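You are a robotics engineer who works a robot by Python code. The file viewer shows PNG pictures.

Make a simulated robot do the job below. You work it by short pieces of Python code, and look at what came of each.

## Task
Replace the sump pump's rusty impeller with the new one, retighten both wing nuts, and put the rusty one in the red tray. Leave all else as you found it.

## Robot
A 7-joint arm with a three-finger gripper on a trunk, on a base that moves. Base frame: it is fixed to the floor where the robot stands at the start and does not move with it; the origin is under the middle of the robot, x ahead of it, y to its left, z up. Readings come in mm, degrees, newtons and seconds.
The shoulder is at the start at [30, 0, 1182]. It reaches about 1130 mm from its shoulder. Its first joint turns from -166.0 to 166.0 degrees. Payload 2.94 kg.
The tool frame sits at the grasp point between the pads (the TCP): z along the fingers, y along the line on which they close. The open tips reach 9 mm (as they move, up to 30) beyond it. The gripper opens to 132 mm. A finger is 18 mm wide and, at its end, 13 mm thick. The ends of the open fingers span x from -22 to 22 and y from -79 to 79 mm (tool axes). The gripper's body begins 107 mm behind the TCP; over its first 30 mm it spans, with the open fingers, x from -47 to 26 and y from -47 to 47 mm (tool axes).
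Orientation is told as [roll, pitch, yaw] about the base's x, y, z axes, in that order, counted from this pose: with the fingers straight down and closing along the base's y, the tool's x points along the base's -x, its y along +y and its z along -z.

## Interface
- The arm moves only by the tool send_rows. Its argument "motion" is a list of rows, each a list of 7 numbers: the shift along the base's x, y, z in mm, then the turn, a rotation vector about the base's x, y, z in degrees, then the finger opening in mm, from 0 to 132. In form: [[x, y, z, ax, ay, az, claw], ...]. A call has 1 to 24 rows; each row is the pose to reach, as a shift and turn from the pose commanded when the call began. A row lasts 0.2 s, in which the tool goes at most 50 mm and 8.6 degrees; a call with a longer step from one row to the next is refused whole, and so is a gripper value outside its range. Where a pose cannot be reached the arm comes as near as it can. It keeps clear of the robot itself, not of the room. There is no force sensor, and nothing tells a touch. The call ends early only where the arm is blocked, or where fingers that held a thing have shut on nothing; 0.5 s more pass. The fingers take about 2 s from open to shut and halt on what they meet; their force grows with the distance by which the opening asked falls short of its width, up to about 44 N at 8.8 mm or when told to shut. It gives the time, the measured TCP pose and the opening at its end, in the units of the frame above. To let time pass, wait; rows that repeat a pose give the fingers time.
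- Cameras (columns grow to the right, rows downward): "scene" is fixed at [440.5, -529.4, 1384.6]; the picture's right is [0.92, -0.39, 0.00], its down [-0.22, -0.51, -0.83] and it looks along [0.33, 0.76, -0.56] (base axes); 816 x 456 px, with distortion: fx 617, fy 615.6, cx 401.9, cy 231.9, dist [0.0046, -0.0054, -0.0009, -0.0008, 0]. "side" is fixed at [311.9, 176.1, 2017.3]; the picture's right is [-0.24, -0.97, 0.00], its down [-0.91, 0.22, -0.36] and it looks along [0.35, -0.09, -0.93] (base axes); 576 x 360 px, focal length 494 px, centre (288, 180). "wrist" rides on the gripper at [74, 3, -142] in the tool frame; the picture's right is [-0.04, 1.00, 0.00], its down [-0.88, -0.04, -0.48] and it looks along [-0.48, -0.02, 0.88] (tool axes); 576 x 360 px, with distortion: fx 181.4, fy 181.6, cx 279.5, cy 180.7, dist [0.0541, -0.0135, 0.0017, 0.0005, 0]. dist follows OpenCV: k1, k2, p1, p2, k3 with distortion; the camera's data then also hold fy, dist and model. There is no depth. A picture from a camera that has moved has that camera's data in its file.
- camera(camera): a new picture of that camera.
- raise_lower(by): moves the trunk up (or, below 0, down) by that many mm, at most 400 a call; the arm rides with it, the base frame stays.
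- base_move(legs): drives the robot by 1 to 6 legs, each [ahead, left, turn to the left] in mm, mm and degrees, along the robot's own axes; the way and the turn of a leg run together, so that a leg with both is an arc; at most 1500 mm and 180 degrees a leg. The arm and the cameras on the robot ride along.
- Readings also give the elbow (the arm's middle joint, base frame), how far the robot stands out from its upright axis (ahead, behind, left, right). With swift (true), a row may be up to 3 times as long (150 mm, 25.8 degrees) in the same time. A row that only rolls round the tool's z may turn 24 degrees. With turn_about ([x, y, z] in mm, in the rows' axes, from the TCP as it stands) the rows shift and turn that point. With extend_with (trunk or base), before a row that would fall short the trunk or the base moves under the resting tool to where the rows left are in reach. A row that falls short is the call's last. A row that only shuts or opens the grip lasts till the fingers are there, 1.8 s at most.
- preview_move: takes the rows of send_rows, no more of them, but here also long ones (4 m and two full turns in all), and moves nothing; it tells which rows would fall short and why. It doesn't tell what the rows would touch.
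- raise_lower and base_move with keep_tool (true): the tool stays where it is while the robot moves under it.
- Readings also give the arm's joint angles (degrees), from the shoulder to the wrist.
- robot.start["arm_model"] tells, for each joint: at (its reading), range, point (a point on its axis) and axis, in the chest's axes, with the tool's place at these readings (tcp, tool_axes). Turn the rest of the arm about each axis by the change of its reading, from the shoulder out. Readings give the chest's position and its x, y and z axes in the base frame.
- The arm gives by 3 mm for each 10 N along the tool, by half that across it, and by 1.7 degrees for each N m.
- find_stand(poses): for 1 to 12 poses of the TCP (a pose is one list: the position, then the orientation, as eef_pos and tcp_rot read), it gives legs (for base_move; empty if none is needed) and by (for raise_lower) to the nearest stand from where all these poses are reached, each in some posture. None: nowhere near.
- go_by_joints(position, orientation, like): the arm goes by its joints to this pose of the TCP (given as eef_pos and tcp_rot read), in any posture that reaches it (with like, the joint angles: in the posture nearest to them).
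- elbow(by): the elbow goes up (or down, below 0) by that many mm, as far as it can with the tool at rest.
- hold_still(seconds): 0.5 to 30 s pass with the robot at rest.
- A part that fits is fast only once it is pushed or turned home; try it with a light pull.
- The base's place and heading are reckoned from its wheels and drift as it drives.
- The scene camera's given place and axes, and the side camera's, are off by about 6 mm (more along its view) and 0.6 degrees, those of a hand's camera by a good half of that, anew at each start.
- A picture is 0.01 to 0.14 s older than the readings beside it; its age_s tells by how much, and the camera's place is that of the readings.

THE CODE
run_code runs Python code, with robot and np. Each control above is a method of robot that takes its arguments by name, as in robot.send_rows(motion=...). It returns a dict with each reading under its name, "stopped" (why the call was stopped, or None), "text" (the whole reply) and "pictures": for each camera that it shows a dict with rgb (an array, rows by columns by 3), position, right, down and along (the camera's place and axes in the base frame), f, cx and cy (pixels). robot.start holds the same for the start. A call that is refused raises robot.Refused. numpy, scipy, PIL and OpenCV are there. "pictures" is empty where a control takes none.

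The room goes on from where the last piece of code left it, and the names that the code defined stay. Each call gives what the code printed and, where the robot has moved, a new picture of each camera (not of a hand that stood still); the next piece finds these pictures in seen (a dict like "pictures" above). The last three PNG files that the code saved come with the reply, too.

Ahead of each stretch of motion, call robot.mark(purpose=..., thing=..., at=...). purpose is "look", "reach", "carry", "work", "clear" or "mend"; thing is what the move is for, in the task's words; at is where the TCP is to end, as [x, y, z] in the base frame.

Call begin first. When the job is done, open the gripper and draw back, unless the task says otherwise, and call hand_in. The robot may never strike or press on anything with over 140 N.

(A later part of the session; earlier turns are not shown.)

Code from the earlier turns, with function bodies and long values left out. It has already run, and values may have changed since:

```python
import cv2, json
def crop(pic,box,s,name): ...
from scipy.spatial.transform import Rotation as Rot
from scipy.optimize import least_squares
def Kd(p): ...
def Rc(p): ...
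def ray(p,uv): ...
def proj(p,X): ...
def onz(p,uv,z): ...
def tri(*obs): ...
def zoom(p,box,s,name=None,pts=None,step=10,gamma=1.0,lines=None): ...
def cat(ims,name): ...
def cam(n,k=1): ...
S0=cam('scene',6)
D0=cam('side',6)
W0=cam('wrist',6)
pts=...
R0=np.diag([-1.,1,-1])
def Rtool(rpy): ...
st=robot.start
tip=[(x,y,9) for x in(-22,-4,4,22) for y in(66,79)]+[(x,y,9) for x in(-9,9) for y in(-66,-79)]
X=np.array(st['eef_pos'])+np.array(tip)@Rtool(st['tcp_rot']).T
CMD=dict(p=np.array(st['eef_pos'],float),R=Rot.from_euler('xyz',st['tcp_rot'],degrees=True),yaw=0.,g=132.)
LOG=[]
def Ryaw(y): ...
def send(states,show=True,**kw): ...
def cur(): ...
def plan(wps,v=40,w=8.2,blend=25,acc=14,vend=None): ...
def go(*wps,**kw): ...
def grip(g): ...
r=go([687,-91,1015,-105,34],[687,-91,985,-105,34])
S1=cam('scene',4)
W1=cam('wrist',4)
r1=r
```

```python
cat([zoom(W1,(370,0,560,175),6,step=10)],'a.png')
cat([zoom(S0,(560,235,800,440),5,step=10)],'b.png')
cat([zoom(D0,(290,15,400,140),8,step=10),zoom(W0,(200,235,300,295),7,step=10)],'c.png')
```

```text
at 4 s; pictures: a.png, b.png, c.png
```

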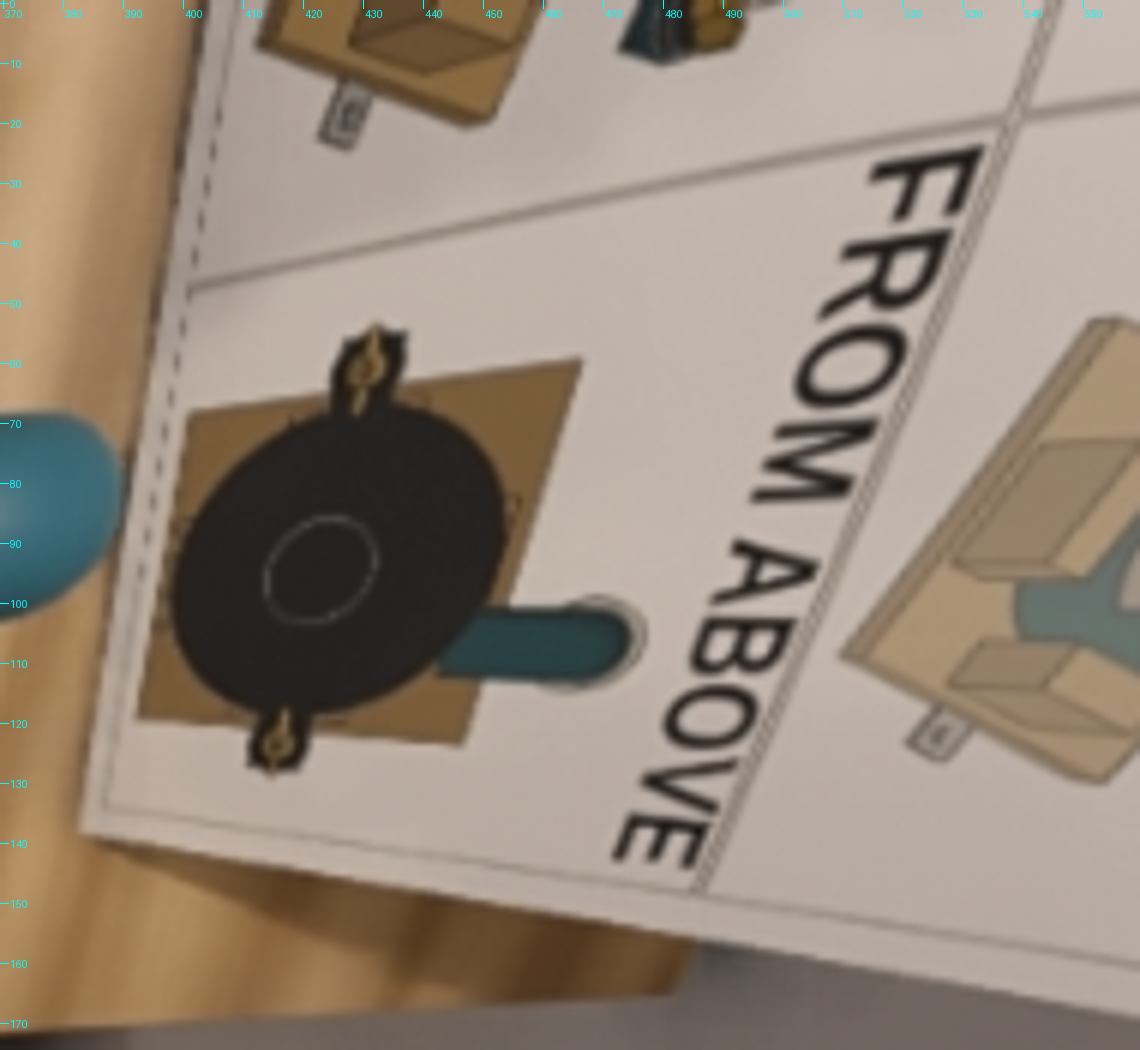

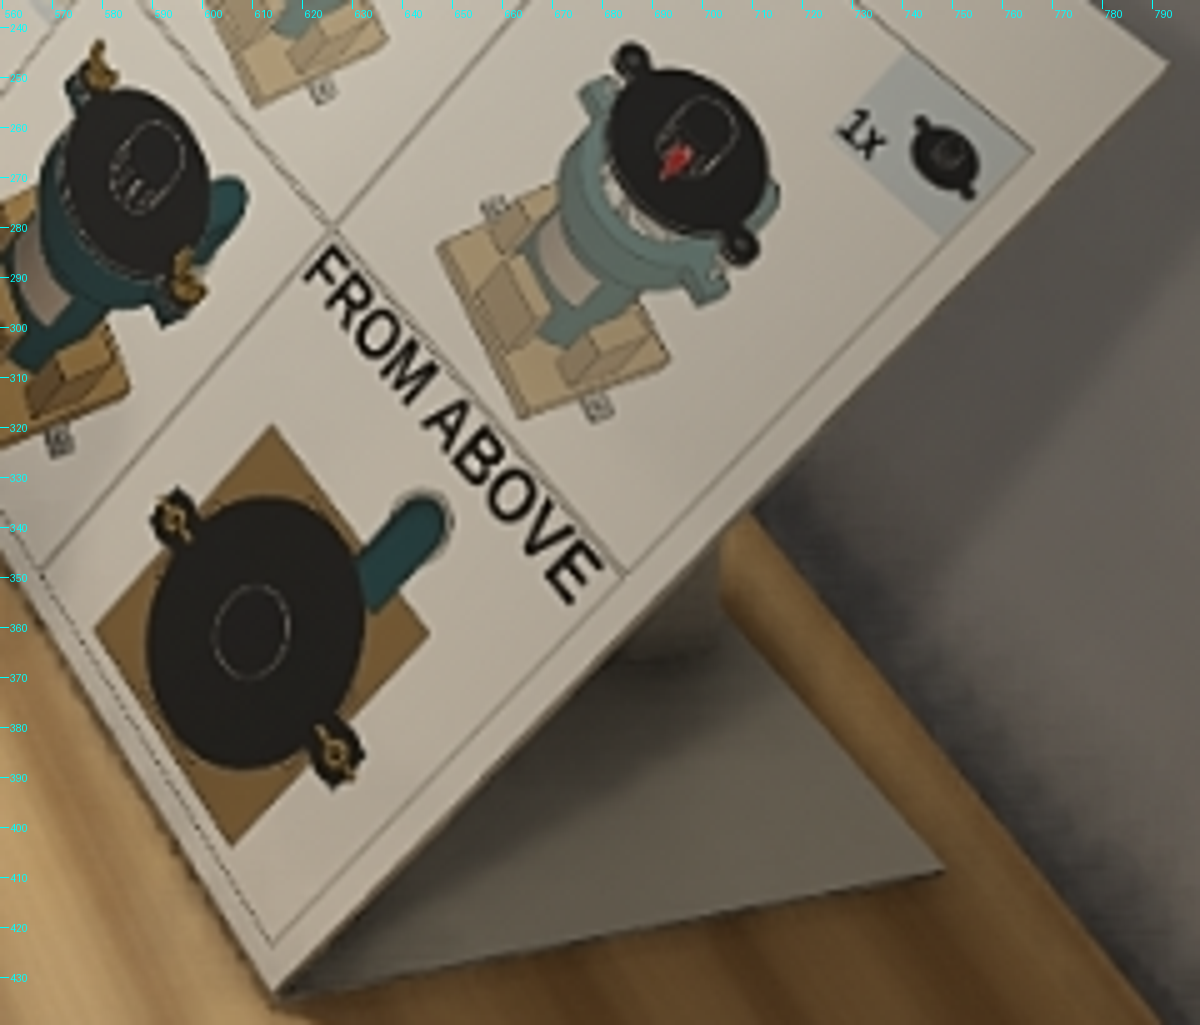

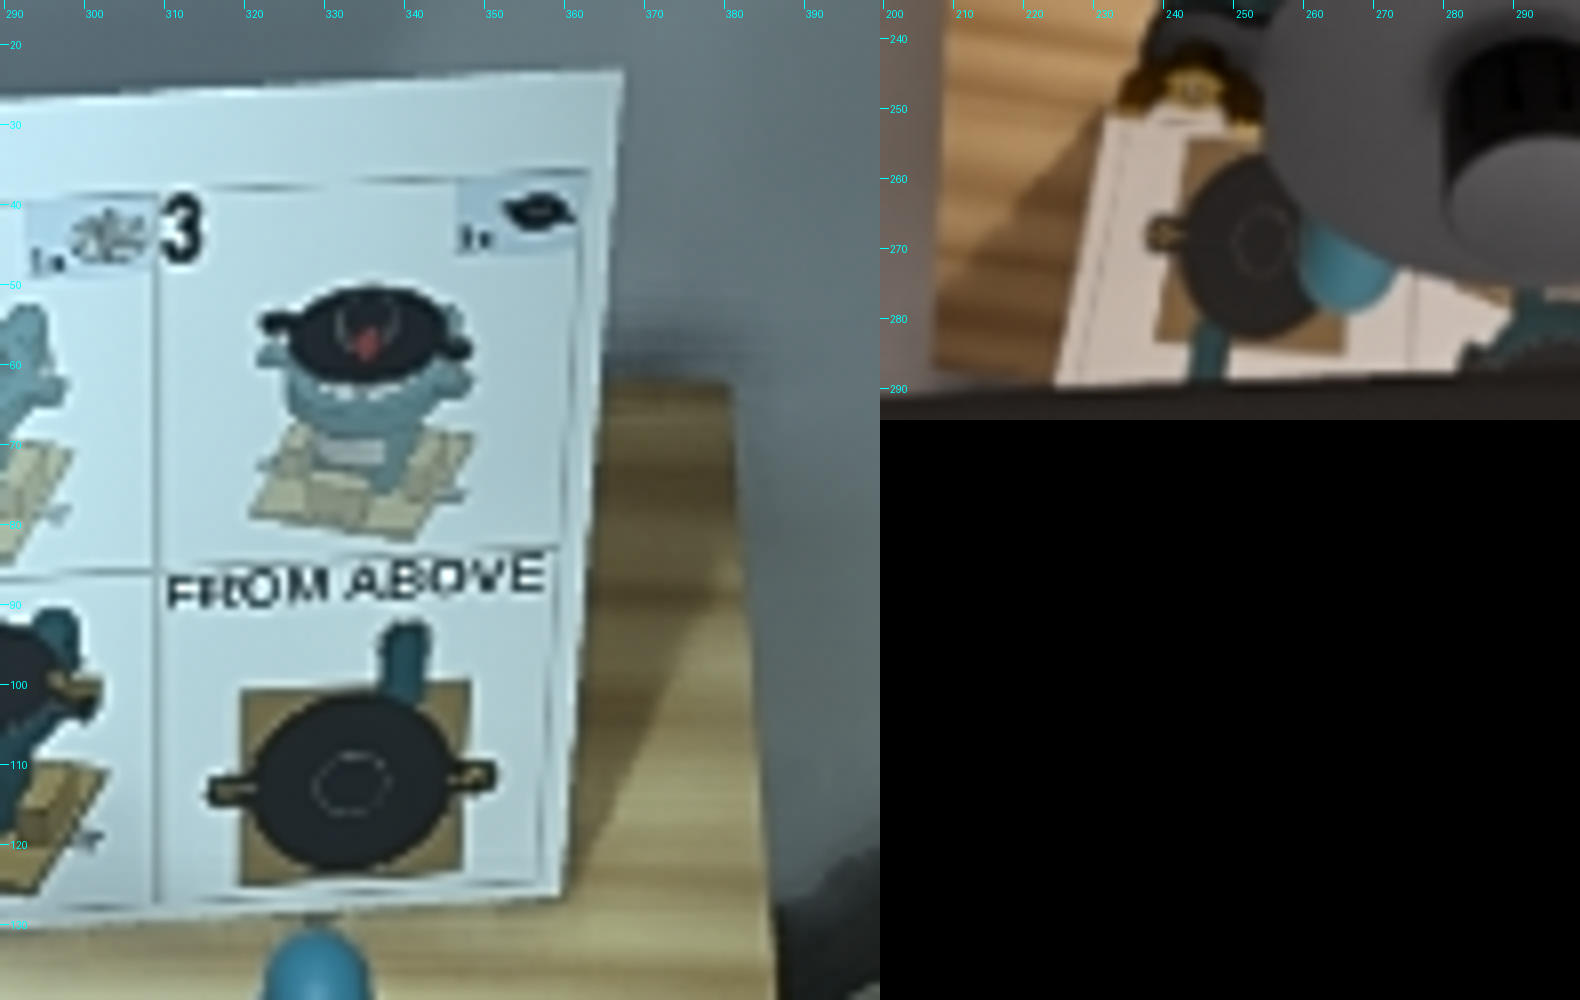

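```python
def px(box,s,d): return {k:(box[0]+v[0]/s-.5,box[1]+v[1]/s-.5) for k,v in d.items()}
V={}  # views
def addview(name,kind,pic,r): V[name]=dict(kind=kind,pic=pic,p=np.array(r['eef_pos'],float),R=Rtool(r['tcp_rot']),pose=name[1:],obs={})
addview('S0','S',S0,st);addview('D0','D',D0,st);addview('W0','W',W0,st);addview('W1','W',W1,r1);addview('S1','S',S1,r1)
for k in ['nutR','nutL','knob','screwR','hub','tabL','sheetL','sheetTL']:
    for n,u in zip(['S0','D0','W0'],pts[k]):
        if u: V[n]['obs'][k]=u
V['S0']['obs']['tabL']=(299.7,197.5);V['D0']['obs']['tabL']=(116.3,259.3);V['W0']['obs']['tabL']=(504,179.8)
V['W1']['obs'].update(px((370,0),6,dict(sqTL=(582,357),sqTR=(464,746),sqBR=(136,718),sqBL=(189,411),sheetR=(79,832),cross=(1017,118),midR=(698,891),circ=(321,570),nR=(278,744),nL=(367,368),tBR=(673,993))))
V['S0']['obs'].update(px((560,235),5,dict(sqTL=(272,424),sqTR=(431,633),sqBR=(233,847),sqBL=(94,629),sheetR=(274,992),cross=(333,229),midR=(625,576),circ=(252,632),nR=(336,753),nL=(176,520),sheetTR=(1168,63))))
V['D0']['obs'].update(px((290,15),8,dict(sqTL=(240,690),sqTR=(472,679),sqBR=(462,871),sqBL=(240,886),sheetR=(563,897),cross=(157,572),midR=(558,547),circ=(352,783),nR=(473,776),nL=(231,791),tBR=(729,382),sheetTR=(624,70))))
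V['W0']['obs'].update(px((200,235),7,dict(sqTL=(466,354),sqTR=(275,338),sqBR=(306,138),sheetR=(225,115),circ=(382,241),nR=(285,234),tBR=(53,367))))
V['W1']['obs'].update(px((200,100),7,dict(nutR=(503,395))))
# tool pins: key = (index, side y, side x)
V['W1']['tool']=px((200,100),7,{(0,-1,1):(293,470),(1,-1,1):(238,574),(2,-1,1):(168,718),(0,1,1):(815,338),(1,1,1):(874,425),(2,1,1):(955,546)})
V['S1']['tool']=px((380,170),6,{(2,-1,-1):(311,508),(1,-1,-1):(310,630),(0,-1,-1):(309,749),(2,1,-1):(692,519),(1,1,-1):(673,652),(0,1,-1):(656,771)})
CAL={k:np.zeros(6) for k in 'SDW'}
def corr(pic,kind,Rt=None,cal=None,dp=None):
    c=(cal or CAL)[kind];q=dict(pic);M=Rc(pic)
    M2=Rot.from_rotvec(c[3:],degrees=True).as_matrix()@M
    q['position']=pic['position']+M.T@c[:3]
    if dp is not None:
        q['position']=q['position']+dp[:3]; M2=M2@Rot.from_rotvec(dp[3:],degrees=True).as_matrix().T
    q['right'],q['down'],q['along']=M2; return q
def BA(verbose=True):
    names=sorted({k for v in V.values() for k in v['obs']})
    names=[k for k in names if sum(k in v['obs'] for v in V.values())>1]
    X0=np.array([tri(*[(v['pic'],v['obs'][k]) for v in V.values() if k in v['obs']])[0] for k in names])
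    poses=sorted({v['pose'] for v in V.values()})
    x0=np.r_[np.zeros(18),np.zeros(6*len(poses)),[10,28,8,28,-15,28,-40],X0.ravel()]
    def un(x):
        cal=dict(S=x[:6],D=x[6:12],W=x[12:18]);i=18+6*len(poses)
        return cal,dict(zip(poses,x[18:i].reshape(-1,6))),x[i:i+7],dict(zip(names,x[i+7:].reshape(-1,3)))
    def f(x,rep=False):
        cal,dp,t,X=un(x);res=[]
        for n,v in V.items():
            q=corr(v['pic'],v['kind'],cal=cal,dp=dp[v['pose']] if v['kind']=='W' else None)
            ks=[k for k in v['obs'] if k in X]
            if ks:
                e=proj(q,[X[k] for k in ks])-np.array([v['obs'][k] for k in ks]);res+=list(e.ravel()/.35)
                if rep: print(n,'rms',np.sqrt((e**2).mean()).round(2),{k:a.round(1) for k,a in zip(ks,e) if abs(a).max()>.7})
            if 'tool' in v:
                T=np.array([[sx*(t[0]+(13 if sy>0 else 0)),sy*t[1+2*i],t[2+2*i]] for i,sy,sx in v['tool']])
                e=proj(q,v['p']+dp[v['pose']][:3]+T@v['R'].T)-np.array(list(v['tool'].values()));res+=list(e.ravel()/.6)
                if rep: print(n,'tool',e.round(1).tolist())
        for k in 'SD': res+=list(cal[k]/[4,4,6,.4,.4,.4])
        res+=list(cal['W']/[2,2,3,.25,.25,.25])
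        for k in poses: res+=list(dp[k]/[.5,.5,.5,.08,.08,.08])
        return np.array(res)
    s=least_squares(f,x0,loss='soft_l1',f_scale=2)
    cal,dp,t,X=un(s.x)
    sd=np.sqrt(np.diag(np.linalg.inv(s.jac.T@s.jac)));_,_,tsd,Xsd=un(sd)
    if verbose:
        f(s.x,True);print(cal,dp,t,tsd)
        for k in names: print(k,X[k],Xsd[k])
    CAL.update(cal);return X,dp,t
XW,DP,PIN=BA()
```

```text
S0 rms 0.11 {}
D0 rms 0.16 {}
W0 rms 0.4 {'sheetR': array([ 0.5, -1.8])}
W1 rms 0.15 {}
W1 tool [[0.3, -0.6], [0.4, -0.1], [-0.0, 0.8], [-0.3, -0.4], [-0.3, -0.3], [-0.2, 0.3]]
S1 tool [[-0.2, 0.1], [-0.4, -0.2], [-0.3, -0.3], [0.1, 1.5], [0.6, -0.4], [0.5, -0.4]]
{'S': array([ -1.04,  -1.66, -13.73,  -0.4 ,   0.35,   0.65]), 'D': array([ 2.35,  1.83, -0.69,  0.33, -0.32,  0.09]), 'W': array([-0.39,  2.73,  8.09, -0.11, -0.36, -0.22])} {'0': array([0.13, 0.1 , 0.03, 0.03, 0.01, 0.02]), '1': array([-0.07, -0.05, -0.08, -0.  , -0.01, -0.03])} [ 10.16  29.41  -1.71  30.18 -27.37  30.63 -52.36] [0.99 0.36 3.58 0.36 3.48 0.35 3.39]
circ [ 909.88 -111.02  810.63] [1.65 1.12 4.34]
cross [963.79 -53.14 885.94] [1.98 1.25 4.07]
hub [749.53 185.35 796.55] [1.86 1.75 4.99]
knob [700.62   0.28 956.04] [0.79 0.88 3.58]
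midR [ 941.41 -183.65  885.  ] [1.76 1.23 3.97]
nL [917.1  -69.01 810.67] [1.73 1.16 4.43]
nR [ 902.32 -152.95  810.6 ] [1.61 1.13 4.3 ]
nutL [723.22  90.91 936.74] [0.97 1.22 3.76]
nutR [677.66 -90.2  937.51] [0.59 0.63 3.51]
screwR [677.17 -93.14 763.53] [0.85 0.89 4.22]
sheetL [945.67 231.88 763.76] [2.29 2.2  5.02]
sheetR [ 871.02 -181.54  767.68] [1.51 1.15 4.5 ]
sheetTL [1090.63  204.4  1025.98] [2.74 2.26 4.12]
sheetTR [1018.54 -207.1  1025.56] [2.27 1.56 3.6 ]
sqBL [896.88 -69.18 777.25] [1.63 1.14 4.59]
sqBR [ 883.78 -146.43  777.12] [1.54 1.11 4.45]
sqTL [935.55 -75.8  844.53] [1.8  1.17 4.24]
sqTR [ 922.11 -153.17  844.75] [1.69 1.16 4.16]
tBR [1064.9  -305.48  759.89] [3.34 2.33 5.08]
tabL [659.66 531.09 762.65] [1.97 3.57 5.2 ]
at 4 s; pictures: none, as the robot has not moved
```

```python
cat([zoom(W0,(176,158,212,204),14,gamma=.7),zoom(W0,(346,136,386,208),14,gamma=.7)],'a.png')
cat([zoom(S0,(202,198,234,234),14,gamma=.6),zoom(S0,(240,272,276,312),14,gamma=.6),zoom(W1,(244,132,314,186),11,gamma=.7)],'b.png')
zoom(S1,(420,280,500,356),14,'c.png',gamma=.6)
```

```text
at 4 s; pictures: a.png, b.png, c.png
```

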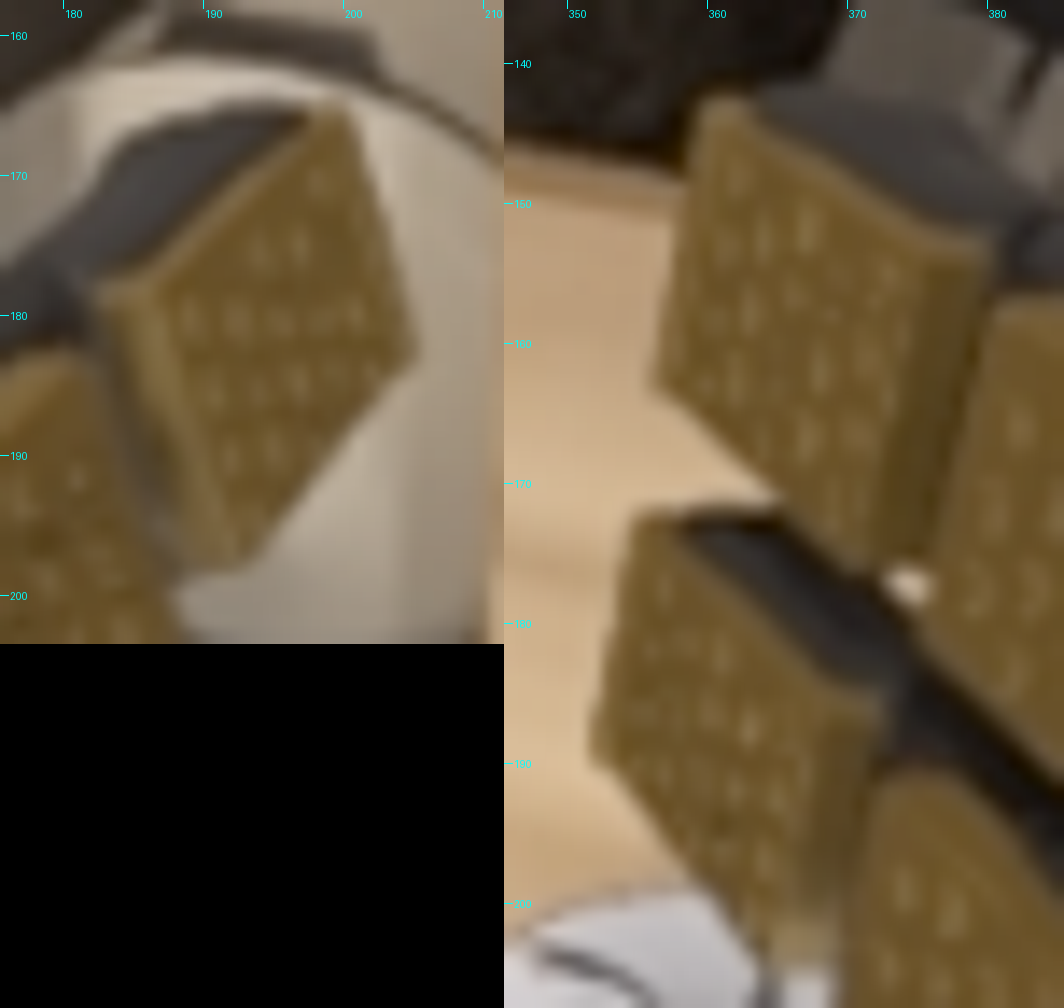

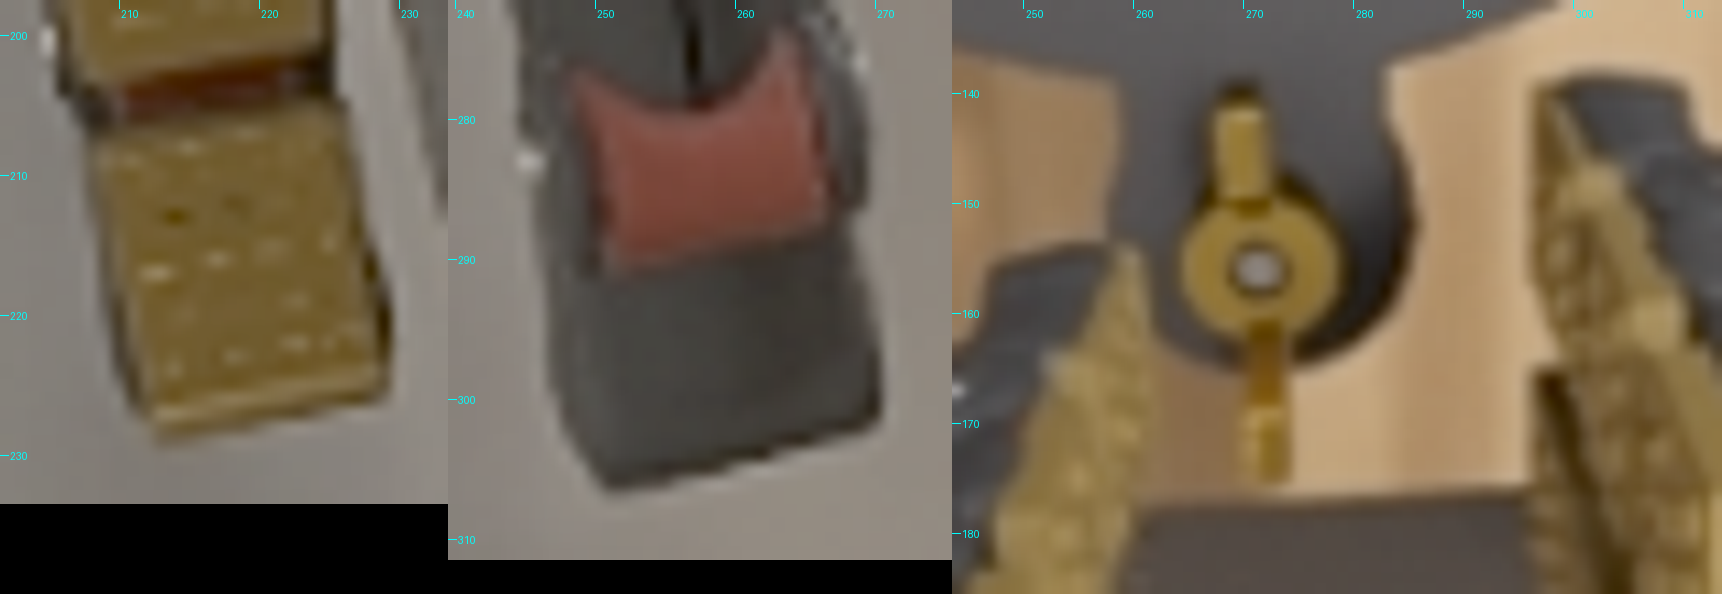

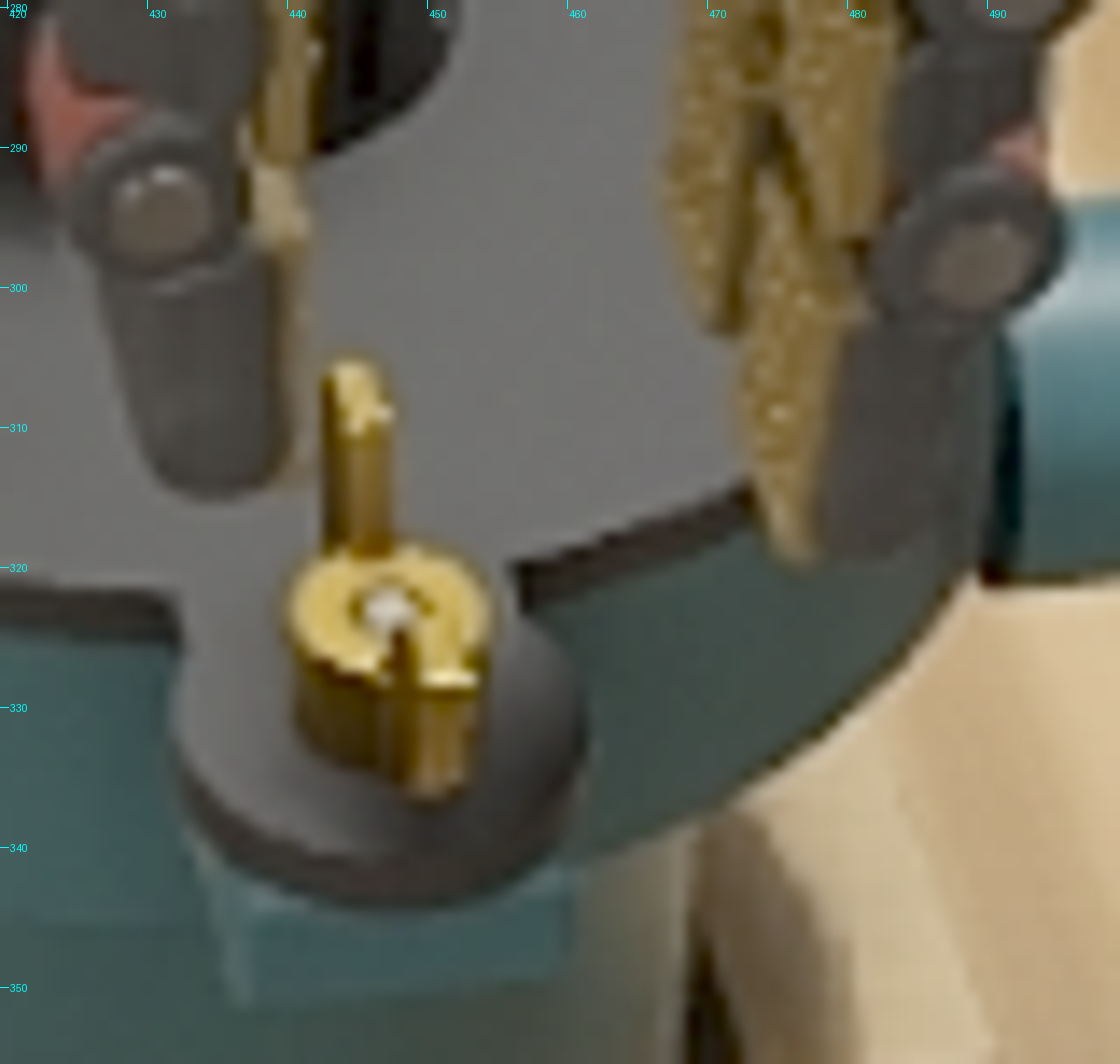

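```python
# pad corners key=(finger centre x, side y, side x)
V['W0']['pad']={**px((176,158),14,{(0,-1,1):(350,100),(0,-1,-1):(420,358)}),**px((346,136),14,{(13,1,1):(194,97),(13,1,-1):(146,388),(-13,1,1):(128,510),(-13,1,-1):(81,755)})}
V['S0']['pad']=px((202,198),14,{(-13,1,1):(157,442),(-13,1,-1):(388,400)})
V['W1']['pad']=px((244,132),11,{(0,-1,1):(191,247),(13,1,1):(578,80),(-13,1,1):(578,370)})
V['S1']['pad']=px((420,280),14,{(-13,1,-1):(782,565),(0,-1,-1):(308,485),(13,1,-1):(703,335)})
del V['W0']['obs']['sheetR']
def BA(verbose=True,only=None):
    names=sorted({k for v in V.values() for k in v['obs']})
    names=[k for k in names if sum(k in v['obs'] for v in V.values())>1]
    X0=np.array([tri(*[(corr(v['pic'],v['kind']),v['obs'][k]) for v in V.values() if k in v['obs']])[0] for k in names])
    poses=sorted({v['pose'] for v in V.values()})
    x0=np.r_[CAL['S'],CAL['D'],CAL['W'],np.zeros(6*len(poses)),[10,28,0,28,-25,28,-50, 8,66,9,16.75,22],X0.ravel()]
    def un(x):
        cal=dict(S=x[:6],D=x[6:12],W=x[12:18]);i=18+6*len(poses)
        return cal,dict(zip(poses,x[18:i].reshape(-1,6))),x[i:i+12],dict(zip(names,x[i+12:].reshape(-1,3)))
    def f(x,rep=False):
        cal,dp,t,X=un(x);res=[]
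        for n,v in V.items():
            q=corr(v['pic'],v['kind'],cal=cal,dp=dp[v['pose']] if v['kind']=='W' else None)
            ks=[k for k in v['obs'] if k in X]
            if ks:
                e=proj(q,[X[k] for k in ks])-np.array([v['obs'][k] for k in ks]);res+=list(e.ravel()/.3)
                if rep: print(n,'rms',np.sqrt((e**2).mean()).round(2),{k:a.round(1) for k,a in zip(ks,e) if abs(a).max()>.7})
            if 'tool' in v:
                T=np.array([[sx*(t[0]+(13 if sy>0 else 0)),sy*t[1+2*i],t[2+2*i]] for i,sy,sx in v['tool']])
                e=proj(q,v['p']+dp[v['pose']][:3]+T@v['R'].T)-np.array(list(v['tool'].values()));res+=list(e.ravel()/.6)
                if rep: print(n,'tool',e.round(1).tolist())
            if 'pad' in v:
                y,z=t[8:10] if v['pose']=='0' else t[10:12]
                T=np.array([[c+sx*t[7],sy*y,z] for c,sy,sx in v['pad']])
                e=proj(q,v['p']+dp[v['pose']][:3]+T@v['R'].T)-np.array(list(v['pad'].values()));res+=list(e.ravel()/.6)
                if rep: print(n,'pad',e.round(1).tolist())
        for k in 'SD': res+=list(cal[k]/[4,4,9,.4,.4,.4])
        res+=list(cal['W']/[2.5,2.5,5,.25,.25,.25])
        res+=[(t[8]-66)/.7,(t[9]-8.5)/1,(t[10]-16.75)/.7]
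        for k in poses: res+=list(dp[k]/[.5,.5,.5,.08,.08,.08])
        return np.array(res)
    s=least_squares(f,x0,loss='soft_l1',f_scale=2)
    cal,dp,t,X=un(s.x)
    sd=np.sqrt(np.diag(np.linalg.inv(s.jac.T@s.jac)));_,_,tsd,Xsd=un(sd)
    if verbose:
        f(s.x,True);print(cal,dp,t,tsd,sep='\n')
        for k in names:
            if only is None or k in only: print(k,X[k],Xsd[k])
    CAL.update(cal);return X,dp,t
XW,DP,PIN=BA(only=['nutR','nutL','knob','hub','screwR','tabL','tBR'])
from scipy.ndimage import map_coordinates, gaussian_filter
def circ(c,r,a0=0,a1=360,n=60):
    a=np.radians(np.linspace(a0,a1,n)); return np.array(c)+np.c_[r*np.cos(a),r*np.sin(a),0*a]
cS=lambda p:corr(p,'S');cD=lambda p:corr(p,'D');cW=lambda p:corr(p,'W')
C=(XW['nutR']+XW['nutL'])/2;print(C,np.linalg.norm(XW['nutR']-XW['nutL']),np.degrees(np.arctan2(*(XW['nutL']-XW['nutR'])[1::-1])))
L=[circ(XW['nutR'],7.75),circ(XW['nutR']-[0,0,10],15.5),circ(XW['nutR']-[0,0,10],7.75),circ(C-[0,0,10],75),circ(XW['knob'],24.5)]
zoom(S0,(360,210,505,355),7,'a.png',lines=[proj(cS(S0),l) for l in L],gamma=.7)
zoom(W1,(160,0,370,185),6,'b.png',lines=[proj(cW(W1),l) for l in L],gamma=.7)
zoom(W0,(225,205,360,285),8,'c.png',lines=[proj(cW(W0),l) for l in L],gamma=.7)
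```

```text
S0 rms 0.18 {}
S0 pad [[20.4, -2.9], [20.7, -3.3]]
D0 rms 0.17 {}
W0 rms 0.36 {'nutR': array([0.4, 1.1]), 'knob': array([0.2, 0.7])}
W0 pad [[-0.5, -0.5], [-0.3, -0.4], [-0.1, -0.7], [-0.3, -0.6], [-0.5, -0.5], [-0.1, -0.3]]
W1 rms 0.12 {}
W1 tool [[0.4, -0.5], [0.5, 0.2], [0.1, 1.3], [-0.1, -0.8], [-0.0, -0.5], [0.1, 0.3]]
W1 pad [[-0.2, 0.2], [0.0, 0.2], [0.0, 0.2]]
S1 tool [[-0.2, 0.5], [-0.3, 0.0], [-0.1, -0.2], [-0.1, 1.7], [0.4, -0.5], [0.4, -0.6]]
S1 pad [[-0.4, -0.1], [-0.3, 0.2], [-0.3, 0.2]]
{'S': array([-0.41, -3.72, -7.96, -0.16,  0.28,  0.32]), 'D': array([ 0.26, -1.14,  7.03,  0.46, -0.48, -0.08]), 'W': array([-0.14,  1.21, 10.37,  0.12, -0.18, -0.33])}
{'0': array([-0.42,  0.21, -0.31,  0.03,  0.04,  0.02]), '1': array([ 0.39, -0.21,  0.26, -0.05,  0.01, -0.04])}
[ 10.74  28.98  -1.49  29.72 -26.81  30.17 -51.39   8.92  65.2    8.52  16.73  28.85]
[0.59 0.34 1.69 0.33 1.61 0.33 1.55 0.26 0.52 0.96 0.25 1.46]
hub [749.82 183.23 795.38] [1.7  1.49 2.88]
knob [701.23  -0.55 954.64] [0.8  0.72 1.56]
nutL [724.12  89.78 934.95] [0.93 1.01 1.6 ]
nutR [677.89 -90.44 937.  ] [0.59 0.54 1.43]
screwR [676.6  -93.6  764.38] [0.79 0.74 2.07]
tBR [1059.24 -305.    762.3 ] [3.02 2.03 3.08]
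tabL [661.85 527.67 761.26] [1.72 3.32 2.92]
[701.    -0.33 935.98] 186.06360821644083 75.61317810777389
at 4 s; pictures: a.png, b.png, c.png
```

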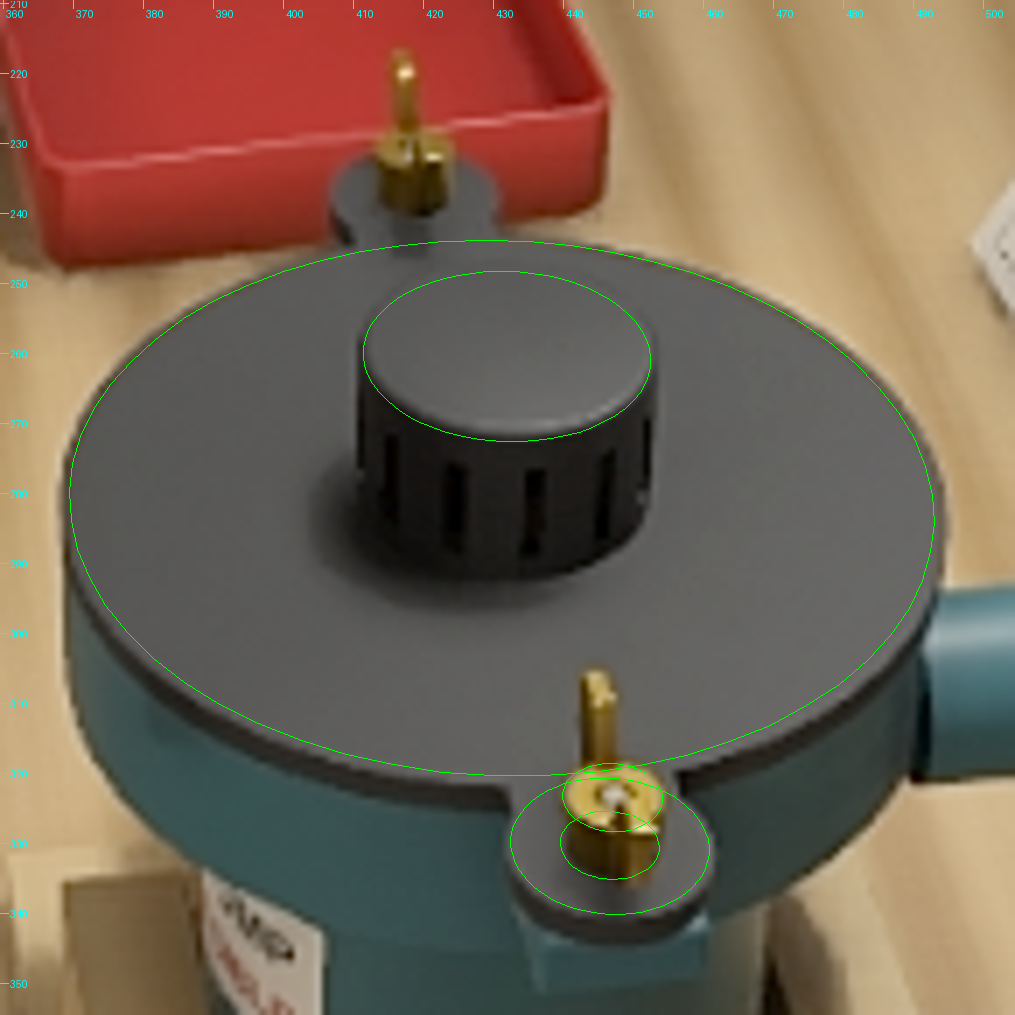

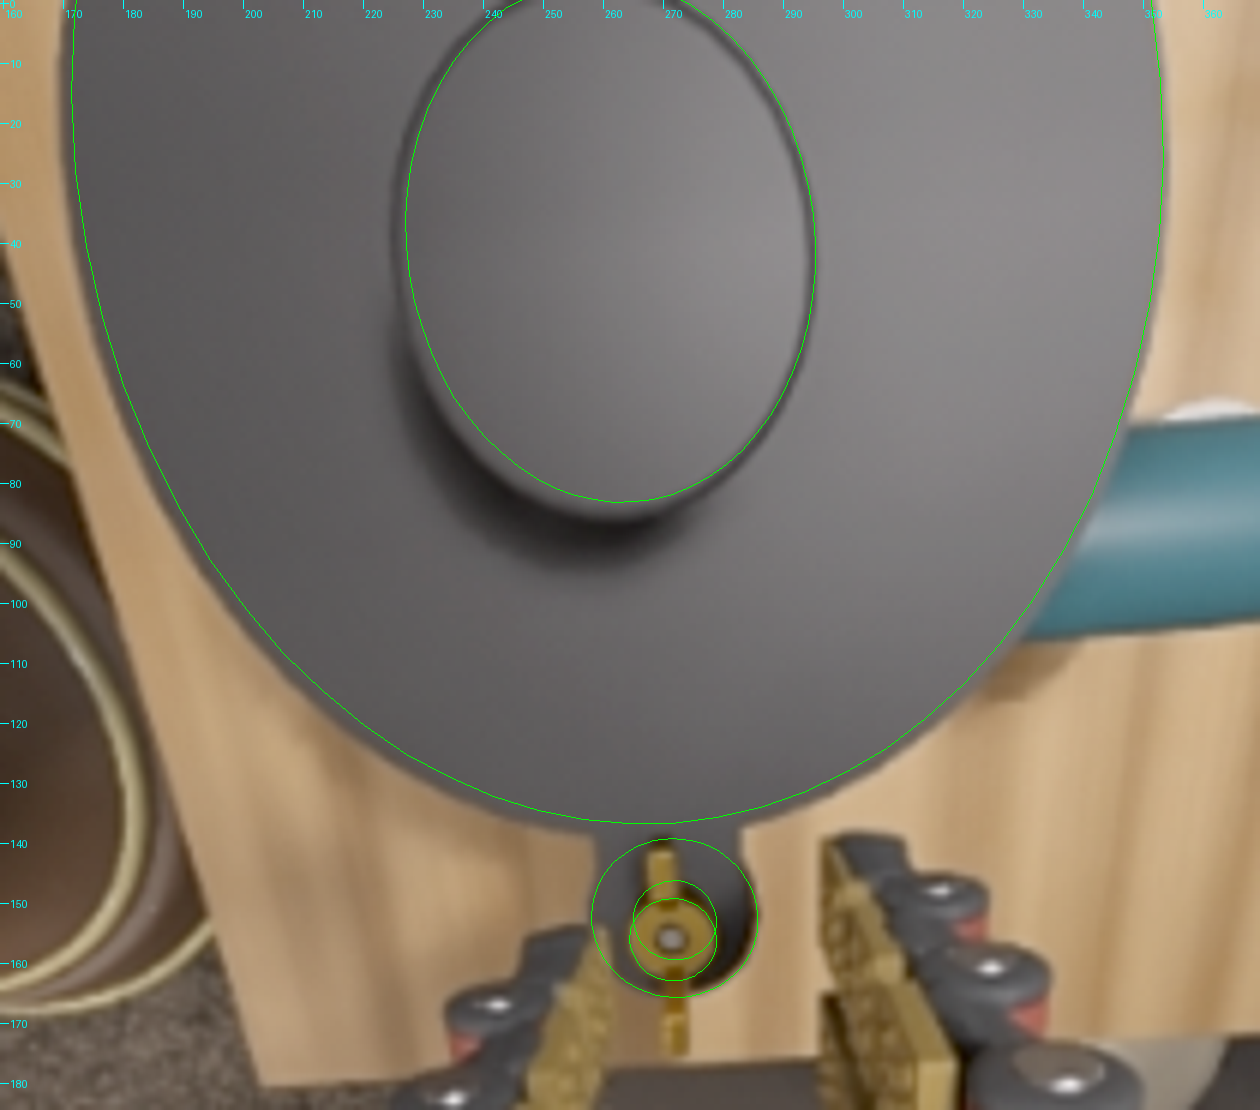

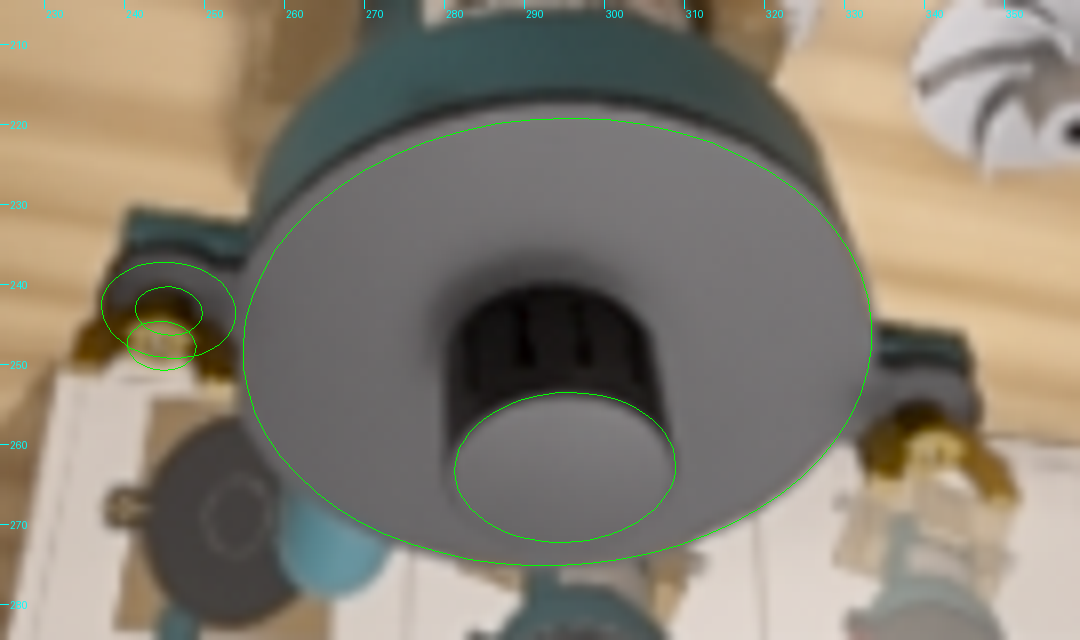

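```python
V['S0']['pad']=px((202,198),14,{(13,1,1):(157,442),(13,1,-1):(388,400)})
XW,DP,PIN=BA(only=['nutR','nutL','knob','hub','screwR','tabL','tBR'])
def edgepts(pic,q,c,r,a0,a1,n=40,w=3.,sign=0,ch=None):
    im=pic['rgb'].astype(float)
    A=proj(q,circ(c,r,a0,a1,n));B=proj(q,circ(c,r,a0+.1,a1+.1,n));T=B-A;T/=np.linalg.norm(T,axis=1)[:,None]
    N=np.c_[T[:,1],-T[:,0]];c2=proj(q,c)[0];N*=np.sign(((A-c2)*N).sum(1))[:,None]
    out=[];t=np.arange(-w,w+.01,.1)
    for a,nn in zip(A,N):
        p=a+t[:,None]*nn
        if p.min()<1 or p[:,0].max()>im.shape[1]-2 or p[:,1].max()>im.shape[0]-2: continue
        v=np.array([map_coordinates(im[...,k],[p[:,1],p[:,0]],order=1) for k in range(3)])
        g=np.gradient(gaussian_filter(v,(0,5),mode='nearest'),axis=1)
        m=np.linalg.norm(g,axis=0) if sign==0 else sign*g.sum(0)
        i=m.argmax()
        if 2<i<len(t)-3: out.append(p[i])
    return np.array(out)
def fitcirc(obs,c,r,fixz=None,fixr=None):
    rays=[[ray(q,u) for u in U] for q,U in obs];rays=[x for l in rays for x in l]
    O=np.array([o for o,v in rays]);D=np.array([v for o,v in rays])
    def f(x):
        z=x[2] if fixz is None else fixz; rr=x[3] if fixr is None else fixr
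        Pp=O+D*((z-O[:,2])/D[:,2])[:,None]
        return np.r_[np.linalg.norm(Pp[:,:2]-x[:2],axis=1)-rr,(x[2]-z),(x[3]-rr)]
    s=least_squares(f,np.r_[c,r],loss='soft_l1',f_scale=.4);return s.x,np.median(abs(s.fun)).round(2)
c0=np.array([701,-.4,925.5])
ob=[(cS(S0),edgepts(S0,cS(S0),c0,76,100,235,sign=0,w=2)),(cS(S0),edgepts(S0,cS(S0),c0,76,-90,55,w=2)),(cW(W1),edgepts(W1,cW(W1),c0,76,150,240)),(cW(W1),edgepts(W1,cW(W1),c0,76,-90,10)),(cD(D0),edgepts(D0,cD(D0),c0,76,-80,60,w=2))]
print(fitcirc(ob,c0,76))
```

```text
S0 rms 0.11 {}
S0 pad [[-0.2, -0.0], [0.1, -0.4]]
D0 rms 0.15 {}
W0 rms 0.19 {}
W0 pad [[-0.4, -0.3], [-0.4, -0.4], [-0.0, -0.0], [-0.2, -0.1], [-0.4, -0.0], [-0.0, 0.1]]
W1 rms 0.13 {}
W1 tool [[0.4, -0.6], [0.6, -0.1], [0.2, 0.8], [-0.2, -0.4], [-0.1, -0.3], [0.0, 0.4]]
W1 pad [[-0.3, 0.1], [-0.1, 0.3], [-0.1, -0.1]]
S1 tool [[-0.0, 0.2], [-0.3, -0.1], [-0.2, -0.2], [0.2, 1.6], [0.7, -0.5], [0.6, -0.5]]
S1 pad [[-0.3, -0.3], [-0.2, 0.0], [-0.1, 0.3]]
{'S': array([ -2.24,  -2.05, -15.52,  -0.22,   0.26,   0.56]), 'D': array([ 2.5 ,  2.11, -2.63,  0.35, -0.3 ,  0.06]), 'W': array([-0.4 ,  1.69,  9.64, -0.12, -0.29, -0.21])}
{'0': array([0.12, 0.26, 0.  , 0.  , 0.06, 0.03]), '1': array([-0.04, -0.23, -0.05, -0.05, -0.02, -0.03])}
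[ 10.08  29.54   0.68  30.3  -25.13  30.75 -50.24   8.87  65.57   8.56  16.93  30.62]
[0.55 0.33 1.56 0.32 1.49 0.31 1.42 0.21 0.44 0.96 0.25 1.36]
hub [750.39 185.81 792.14] [1.65 1.32 2.78]
knob [700.56   0.07 953.61] [0.72 0.69 1.4 ]
nutL [723.41  90.94 933.95] [0.89 0.9  1.54]
nutR [677.44 -90.53 935.1 ] [0.54 0.52 1.32]
screwR [676.8  -93.8  760.16] [0.75 0.73 1.9 ]
tBR [1065.95 -306.91  756.45] [2.73 1.98 2.97]
tabL [660.46 533.6  757.36] [1.64 2.9  2.77]
(array([700.26,  -0.27, 924.27,  77.63]), np.float64(0.21))
at 4 s; pictures: none, as the robot has not moved
```

```python
a=onz(cW(W1),(269.8,142),945);b=onz(cW(W1),(272.2,174.5),945);print(a,b,np.degrees(np.arctan2(*(a-b)[1::-1])))
def look(k=3):
    return cam('scene',k),cam('side',k),cam('wrist',k)
robot.mark(purpose='reach',thing='right wing nut',at=[678,-90.5,957])
r2=go([678.2,-90.5,974,-104.3,34],[678.2,-90.5,956.5,-104.3,34],v=15,acc=6,blend=6)
S2,D2,W2=look()
cat([zoom(S2,(410,280,490,360),10,gamma=.6),zoom(W2,(240,130,320,210),10,gamma=.7,pts=proj(cW(W2),XW['nutR']))],'a.png')
```

```text
[682.2 -72.5 945. ] [ 673.13 -107.17  945.  ] 75.34105451102448
4 rows cmd [ 678.2  -90.5  956.5 -104.3   34. ] -> [675.3, -90.9, 956.5] [-0.2, -0.2, -104.4] open 33.5 j [8.0, 30.2, 22.3, 80.2, -0.2, 47.3, 96.5] t 5.6
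at 6 s; pictures: scene, wrist, side, a.png
```

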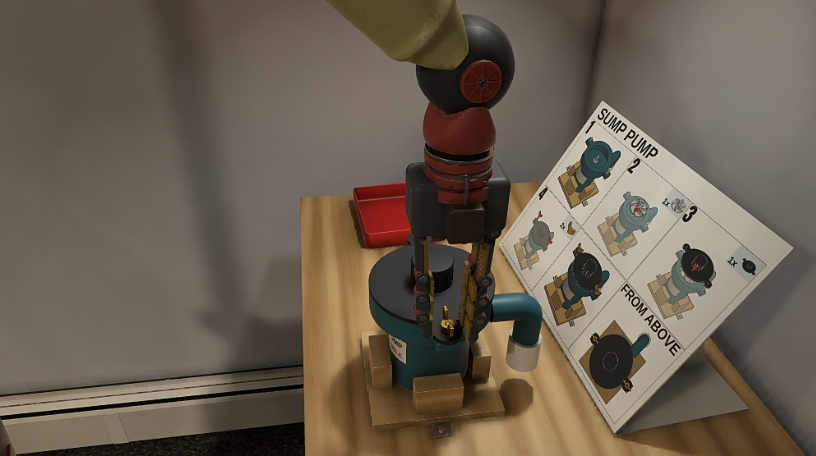

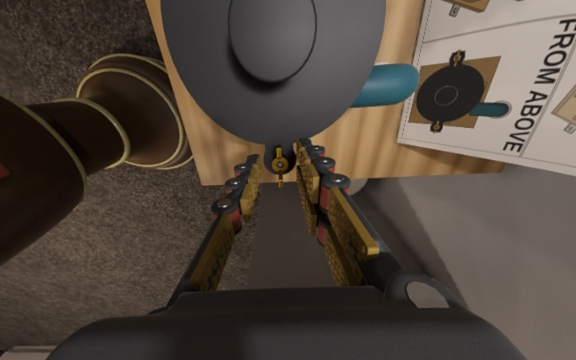

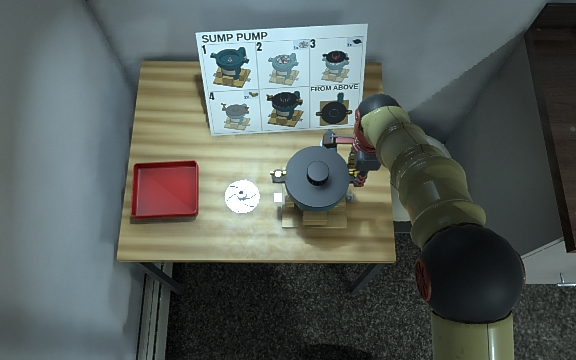

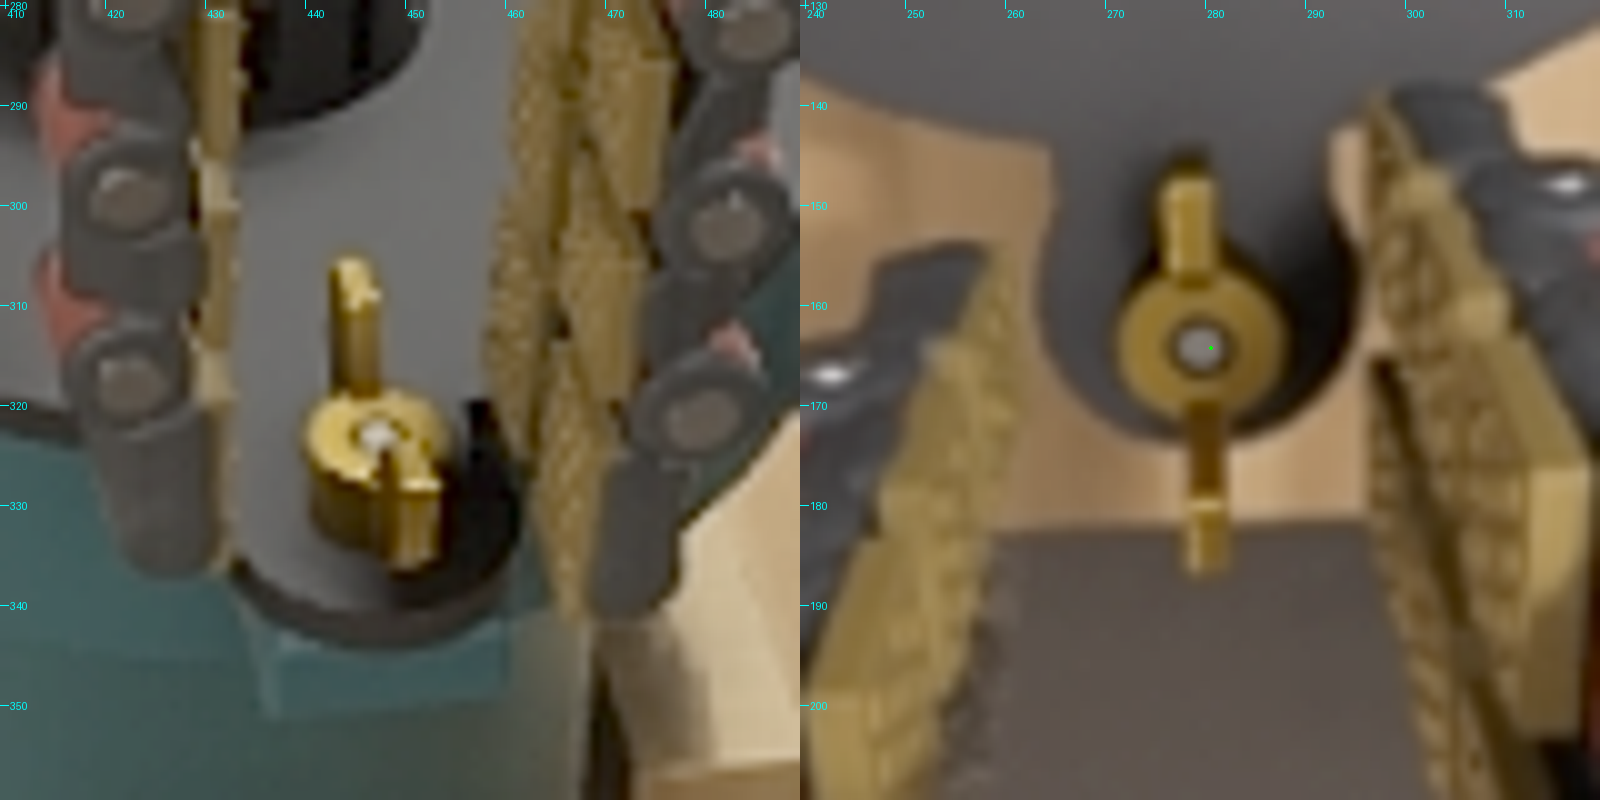

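```python
def toolcam():
    Ps=[];Ms=[]
    for pic,r in [(W0,st),(W1,r1),(W2,r2)]:
        q=cW(pic);R=Rtool(r['tcp_rot']);Ps.append(R.T@(q['position']-r['eef_pos']));Ms.append(Rc(q)@R)
    q=dict(q);q['position']=np.mean(Ps,0);q['right'],q['down'],q['along']=np.mean(Ms,0);print(np.array(Ps));return q
TC=toolcam()
print('nut in tool',onz(TC,(279.5,164.2),22), 'before',onz(TC,V['W1']['obs']['nutR'],51))
addview('W2','W',W2,r2);addview('S2','S',S2,r2)
V['W2']['obs']['nutR']=(279.5,164.2)
V['S2']['tool']=px((410,280),10,{(1,-1,-1):(129,195),(0,-1,-1):(131,383),(1,1,-1):(727,225),(0,1,-1):(700,416)})
V['S1']['tool'].update(px((420,280),14,{(0,-1,-1):(160,206),(0,1,-1):(979,260)}))
def track(src,dst,keys=None,h=7):
    a=V[src];b=V[dst];qa=corr(a['pic'],a['kind']);qb=corr(b['pic'],b['kind'])
    n=np.cross(XW['sqTL']-XW['sqBR'],XW['sqTR']-XW['sqBL']);n/=np.linalg.norm(n)
    A=cv2.cvtColor(a['pic']['rgb'],cv2.COLOR_RGB2GRAY).astype(float);B=cv2.cvtColor(b['pic']['rgb'],cv2.COLOR_RGB2GRAY).astype(float)
    for k in keys or ['sqTL','sqTR','sqBR','sqBL','cross','midR','circ','nR','nL']:
        if k not in a['obs']: continue
        u=proj(qb,XW[k])[0]
        if not(h<u[0]<575-h and h<u[1]<285): continue
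        g=np.array([(i,j) for i in range(-h,h+1) for j in range(-h,h+1)],float)
        Xs=[]
        for d in g:
            o,v=ray(qb,u+d);Xs.append(o+v*((XW[k]-o)@n)/(v@n))
        ua=proj(qa,Xs)+(a['obs'][k]-proj(qa,XW[k])[0]);T=map_coordinates(A,ua.T[::-1],order=1);T=(T-T.mean())/T.std()
        def f(d):
            I=map_coordinates(B,(u+g+d).T[::-1],order=1);return (I-I.mean())/I.std()-T
        s=min([least_squares(f,np.array(d0,float),diff_step=1e-2,x_scale=1) for d0 in[(.3,.3),(-1.5,.2),(1.5,.2)]],key=lambda s:s.cost)
        ncc=1-s.cost/len(g)
        if ncc>.85 and abs(s.x).max()<4: b['obs'][k]=tuple(u+s.x)
track('W1','W2');print(V['W2']['obs'].keys())
XW,DP,PIN=BA(only=['nutR','nutL','knob','hub','screwR','tabL','tBR'])
TC=toolcam();print('nut in tool',onz(TC,(279.5,164.2),22))
```

```text
[[  67.08    3.37 -134.11]
 [  68.38    2.39 -134.67]
 [  67.75    3.09 -135.49]]
nut in tool [ 0.78  0.97 22.  ] before [-1.54 -7.79 51.  ]
dict_keys(['nutR', 'sqTL', 'sqTR', 'sqBR', 'sqBL', 'midR', 'circ', 'nR', 'nL'])
S0 rms 0.1 {}
S0 pad [[-0.2, -0.0], [0.1, -0.4]]
D0 rms 0.17 {}
W0 rms 0.2 {}
W0 pad [[-0.4, -0.3], [-0.4, -0.4], [-0.0, -0.0], [-0.2, -0.2], [-0.4, 0.0], [-0.0, 0.1]]
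W1 rms 0.16 {}
W1 tool [[0.4, -0.6], [0.6, -0.0], [0.1, 0.8], [-0.1, -0.4], [-0.1, -0.3], [0.1, 0.3]]
W1 pad [[-0.3, 0.1], [-0.1, 0.3], [-0.1, -0.0]]
S1 tool [[0.1, 0.2], [-0.1, -0.2], [-0.0, -0.2], [0.3, 1.6], [0.7, -0.6], [0.1, -0.6]]
S1 pad [[-0.2, -0.2], [-0.1, 0.0], [-0.1, 0.3]]
W2 rms 0.18 {}
S2 tool [[-0.2, 0.1], [-0.4, 0.1], [-0.1, 0.2], [0.0, -0.0]]
{'S': array([ -2.7 ,  -1.96, -14.43,  -0.23,   0.26,   0.56]), 'D': array([ 2.78,  2.31, -1.07,  0.36, -0.3 ,  0.06]), 'W': array([-0.4 ,  1.73,  9.74, -0.12, -0.28, -0.2 ])}
{'0': array([ 0.04,  0.29, -0.02,  0.01,  0.07,  0.02]), '1': array([-0.51, -0.12, -0.08, -0.04, -0.02, -0.04]), '2': array([ 0.57, -0.13,  0.06, -0.02,  0.02,  0.01])}
[ 10.22  29.47   0.22  30.16 -25.58  30.64 -50.49   8.86  65.52   8.52  16.89  30.39]
[0.52 0.28 1.5  0.27 1.44 0.3  1.4  0.21 0.43 0.96 0.25 1.35]
hub [749.8  185.51 792.61] [1.61 1.27 2.71]
knob [700.02   0.07 953.84] [0.67 0.64 1.36]
nutL [722.84  90.78 934.21] [0.84 0.87 1.49]
nutR [676.99 -90.35 935.32] [0.46 0.42 1.26]
screwR [676.3  -93.62 760.75] [0.7  0.67 1.81]
tBR [1064.76 -306.36  756.99] [2.63 1.89 2.85]
tabL [660.03 532.74 757.92] [1.6  2.8  2.69]
[[  67.      3.37 -134.04]
 [  68.31    2.4  -134.6 ]
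 [  67.67    3.09 -135.42]]
nut in tool [ 0.7   0.96 22.  ]
at 6 s; pictures: none, as the robot has not moved
```

```python
NR=np.array([679.0,-90.1])
robot.mark(purpose='reach',thing='right wing nut',at=[679,-90,956.5])
r3=send([[*NR,956.5,-104.4,0]]*5)
S3,D3,W3=look()
def nutR(S,W,name='a.png'): cat([zoom(S,(410,280,490,360),10,gamma=.6),zoom(W,(240,130,320,210),10,gamma=.7,pts=proj(TC,[0,0,22]))],name)
nutR(S3,W3)
```

```text
5 rows cmd [ 679.   -90.1  956.5 -104.4    0. ] -> [678.0, -90.6, 957.2] [-0.4, -0.3, -104.4] open 13.2 j [7.9, 30.4, 22.1, 79.9, -0.2, 47.6, 96.6] t 6.7
at 7 s; pictures: scene, wrist, side, a.png
```

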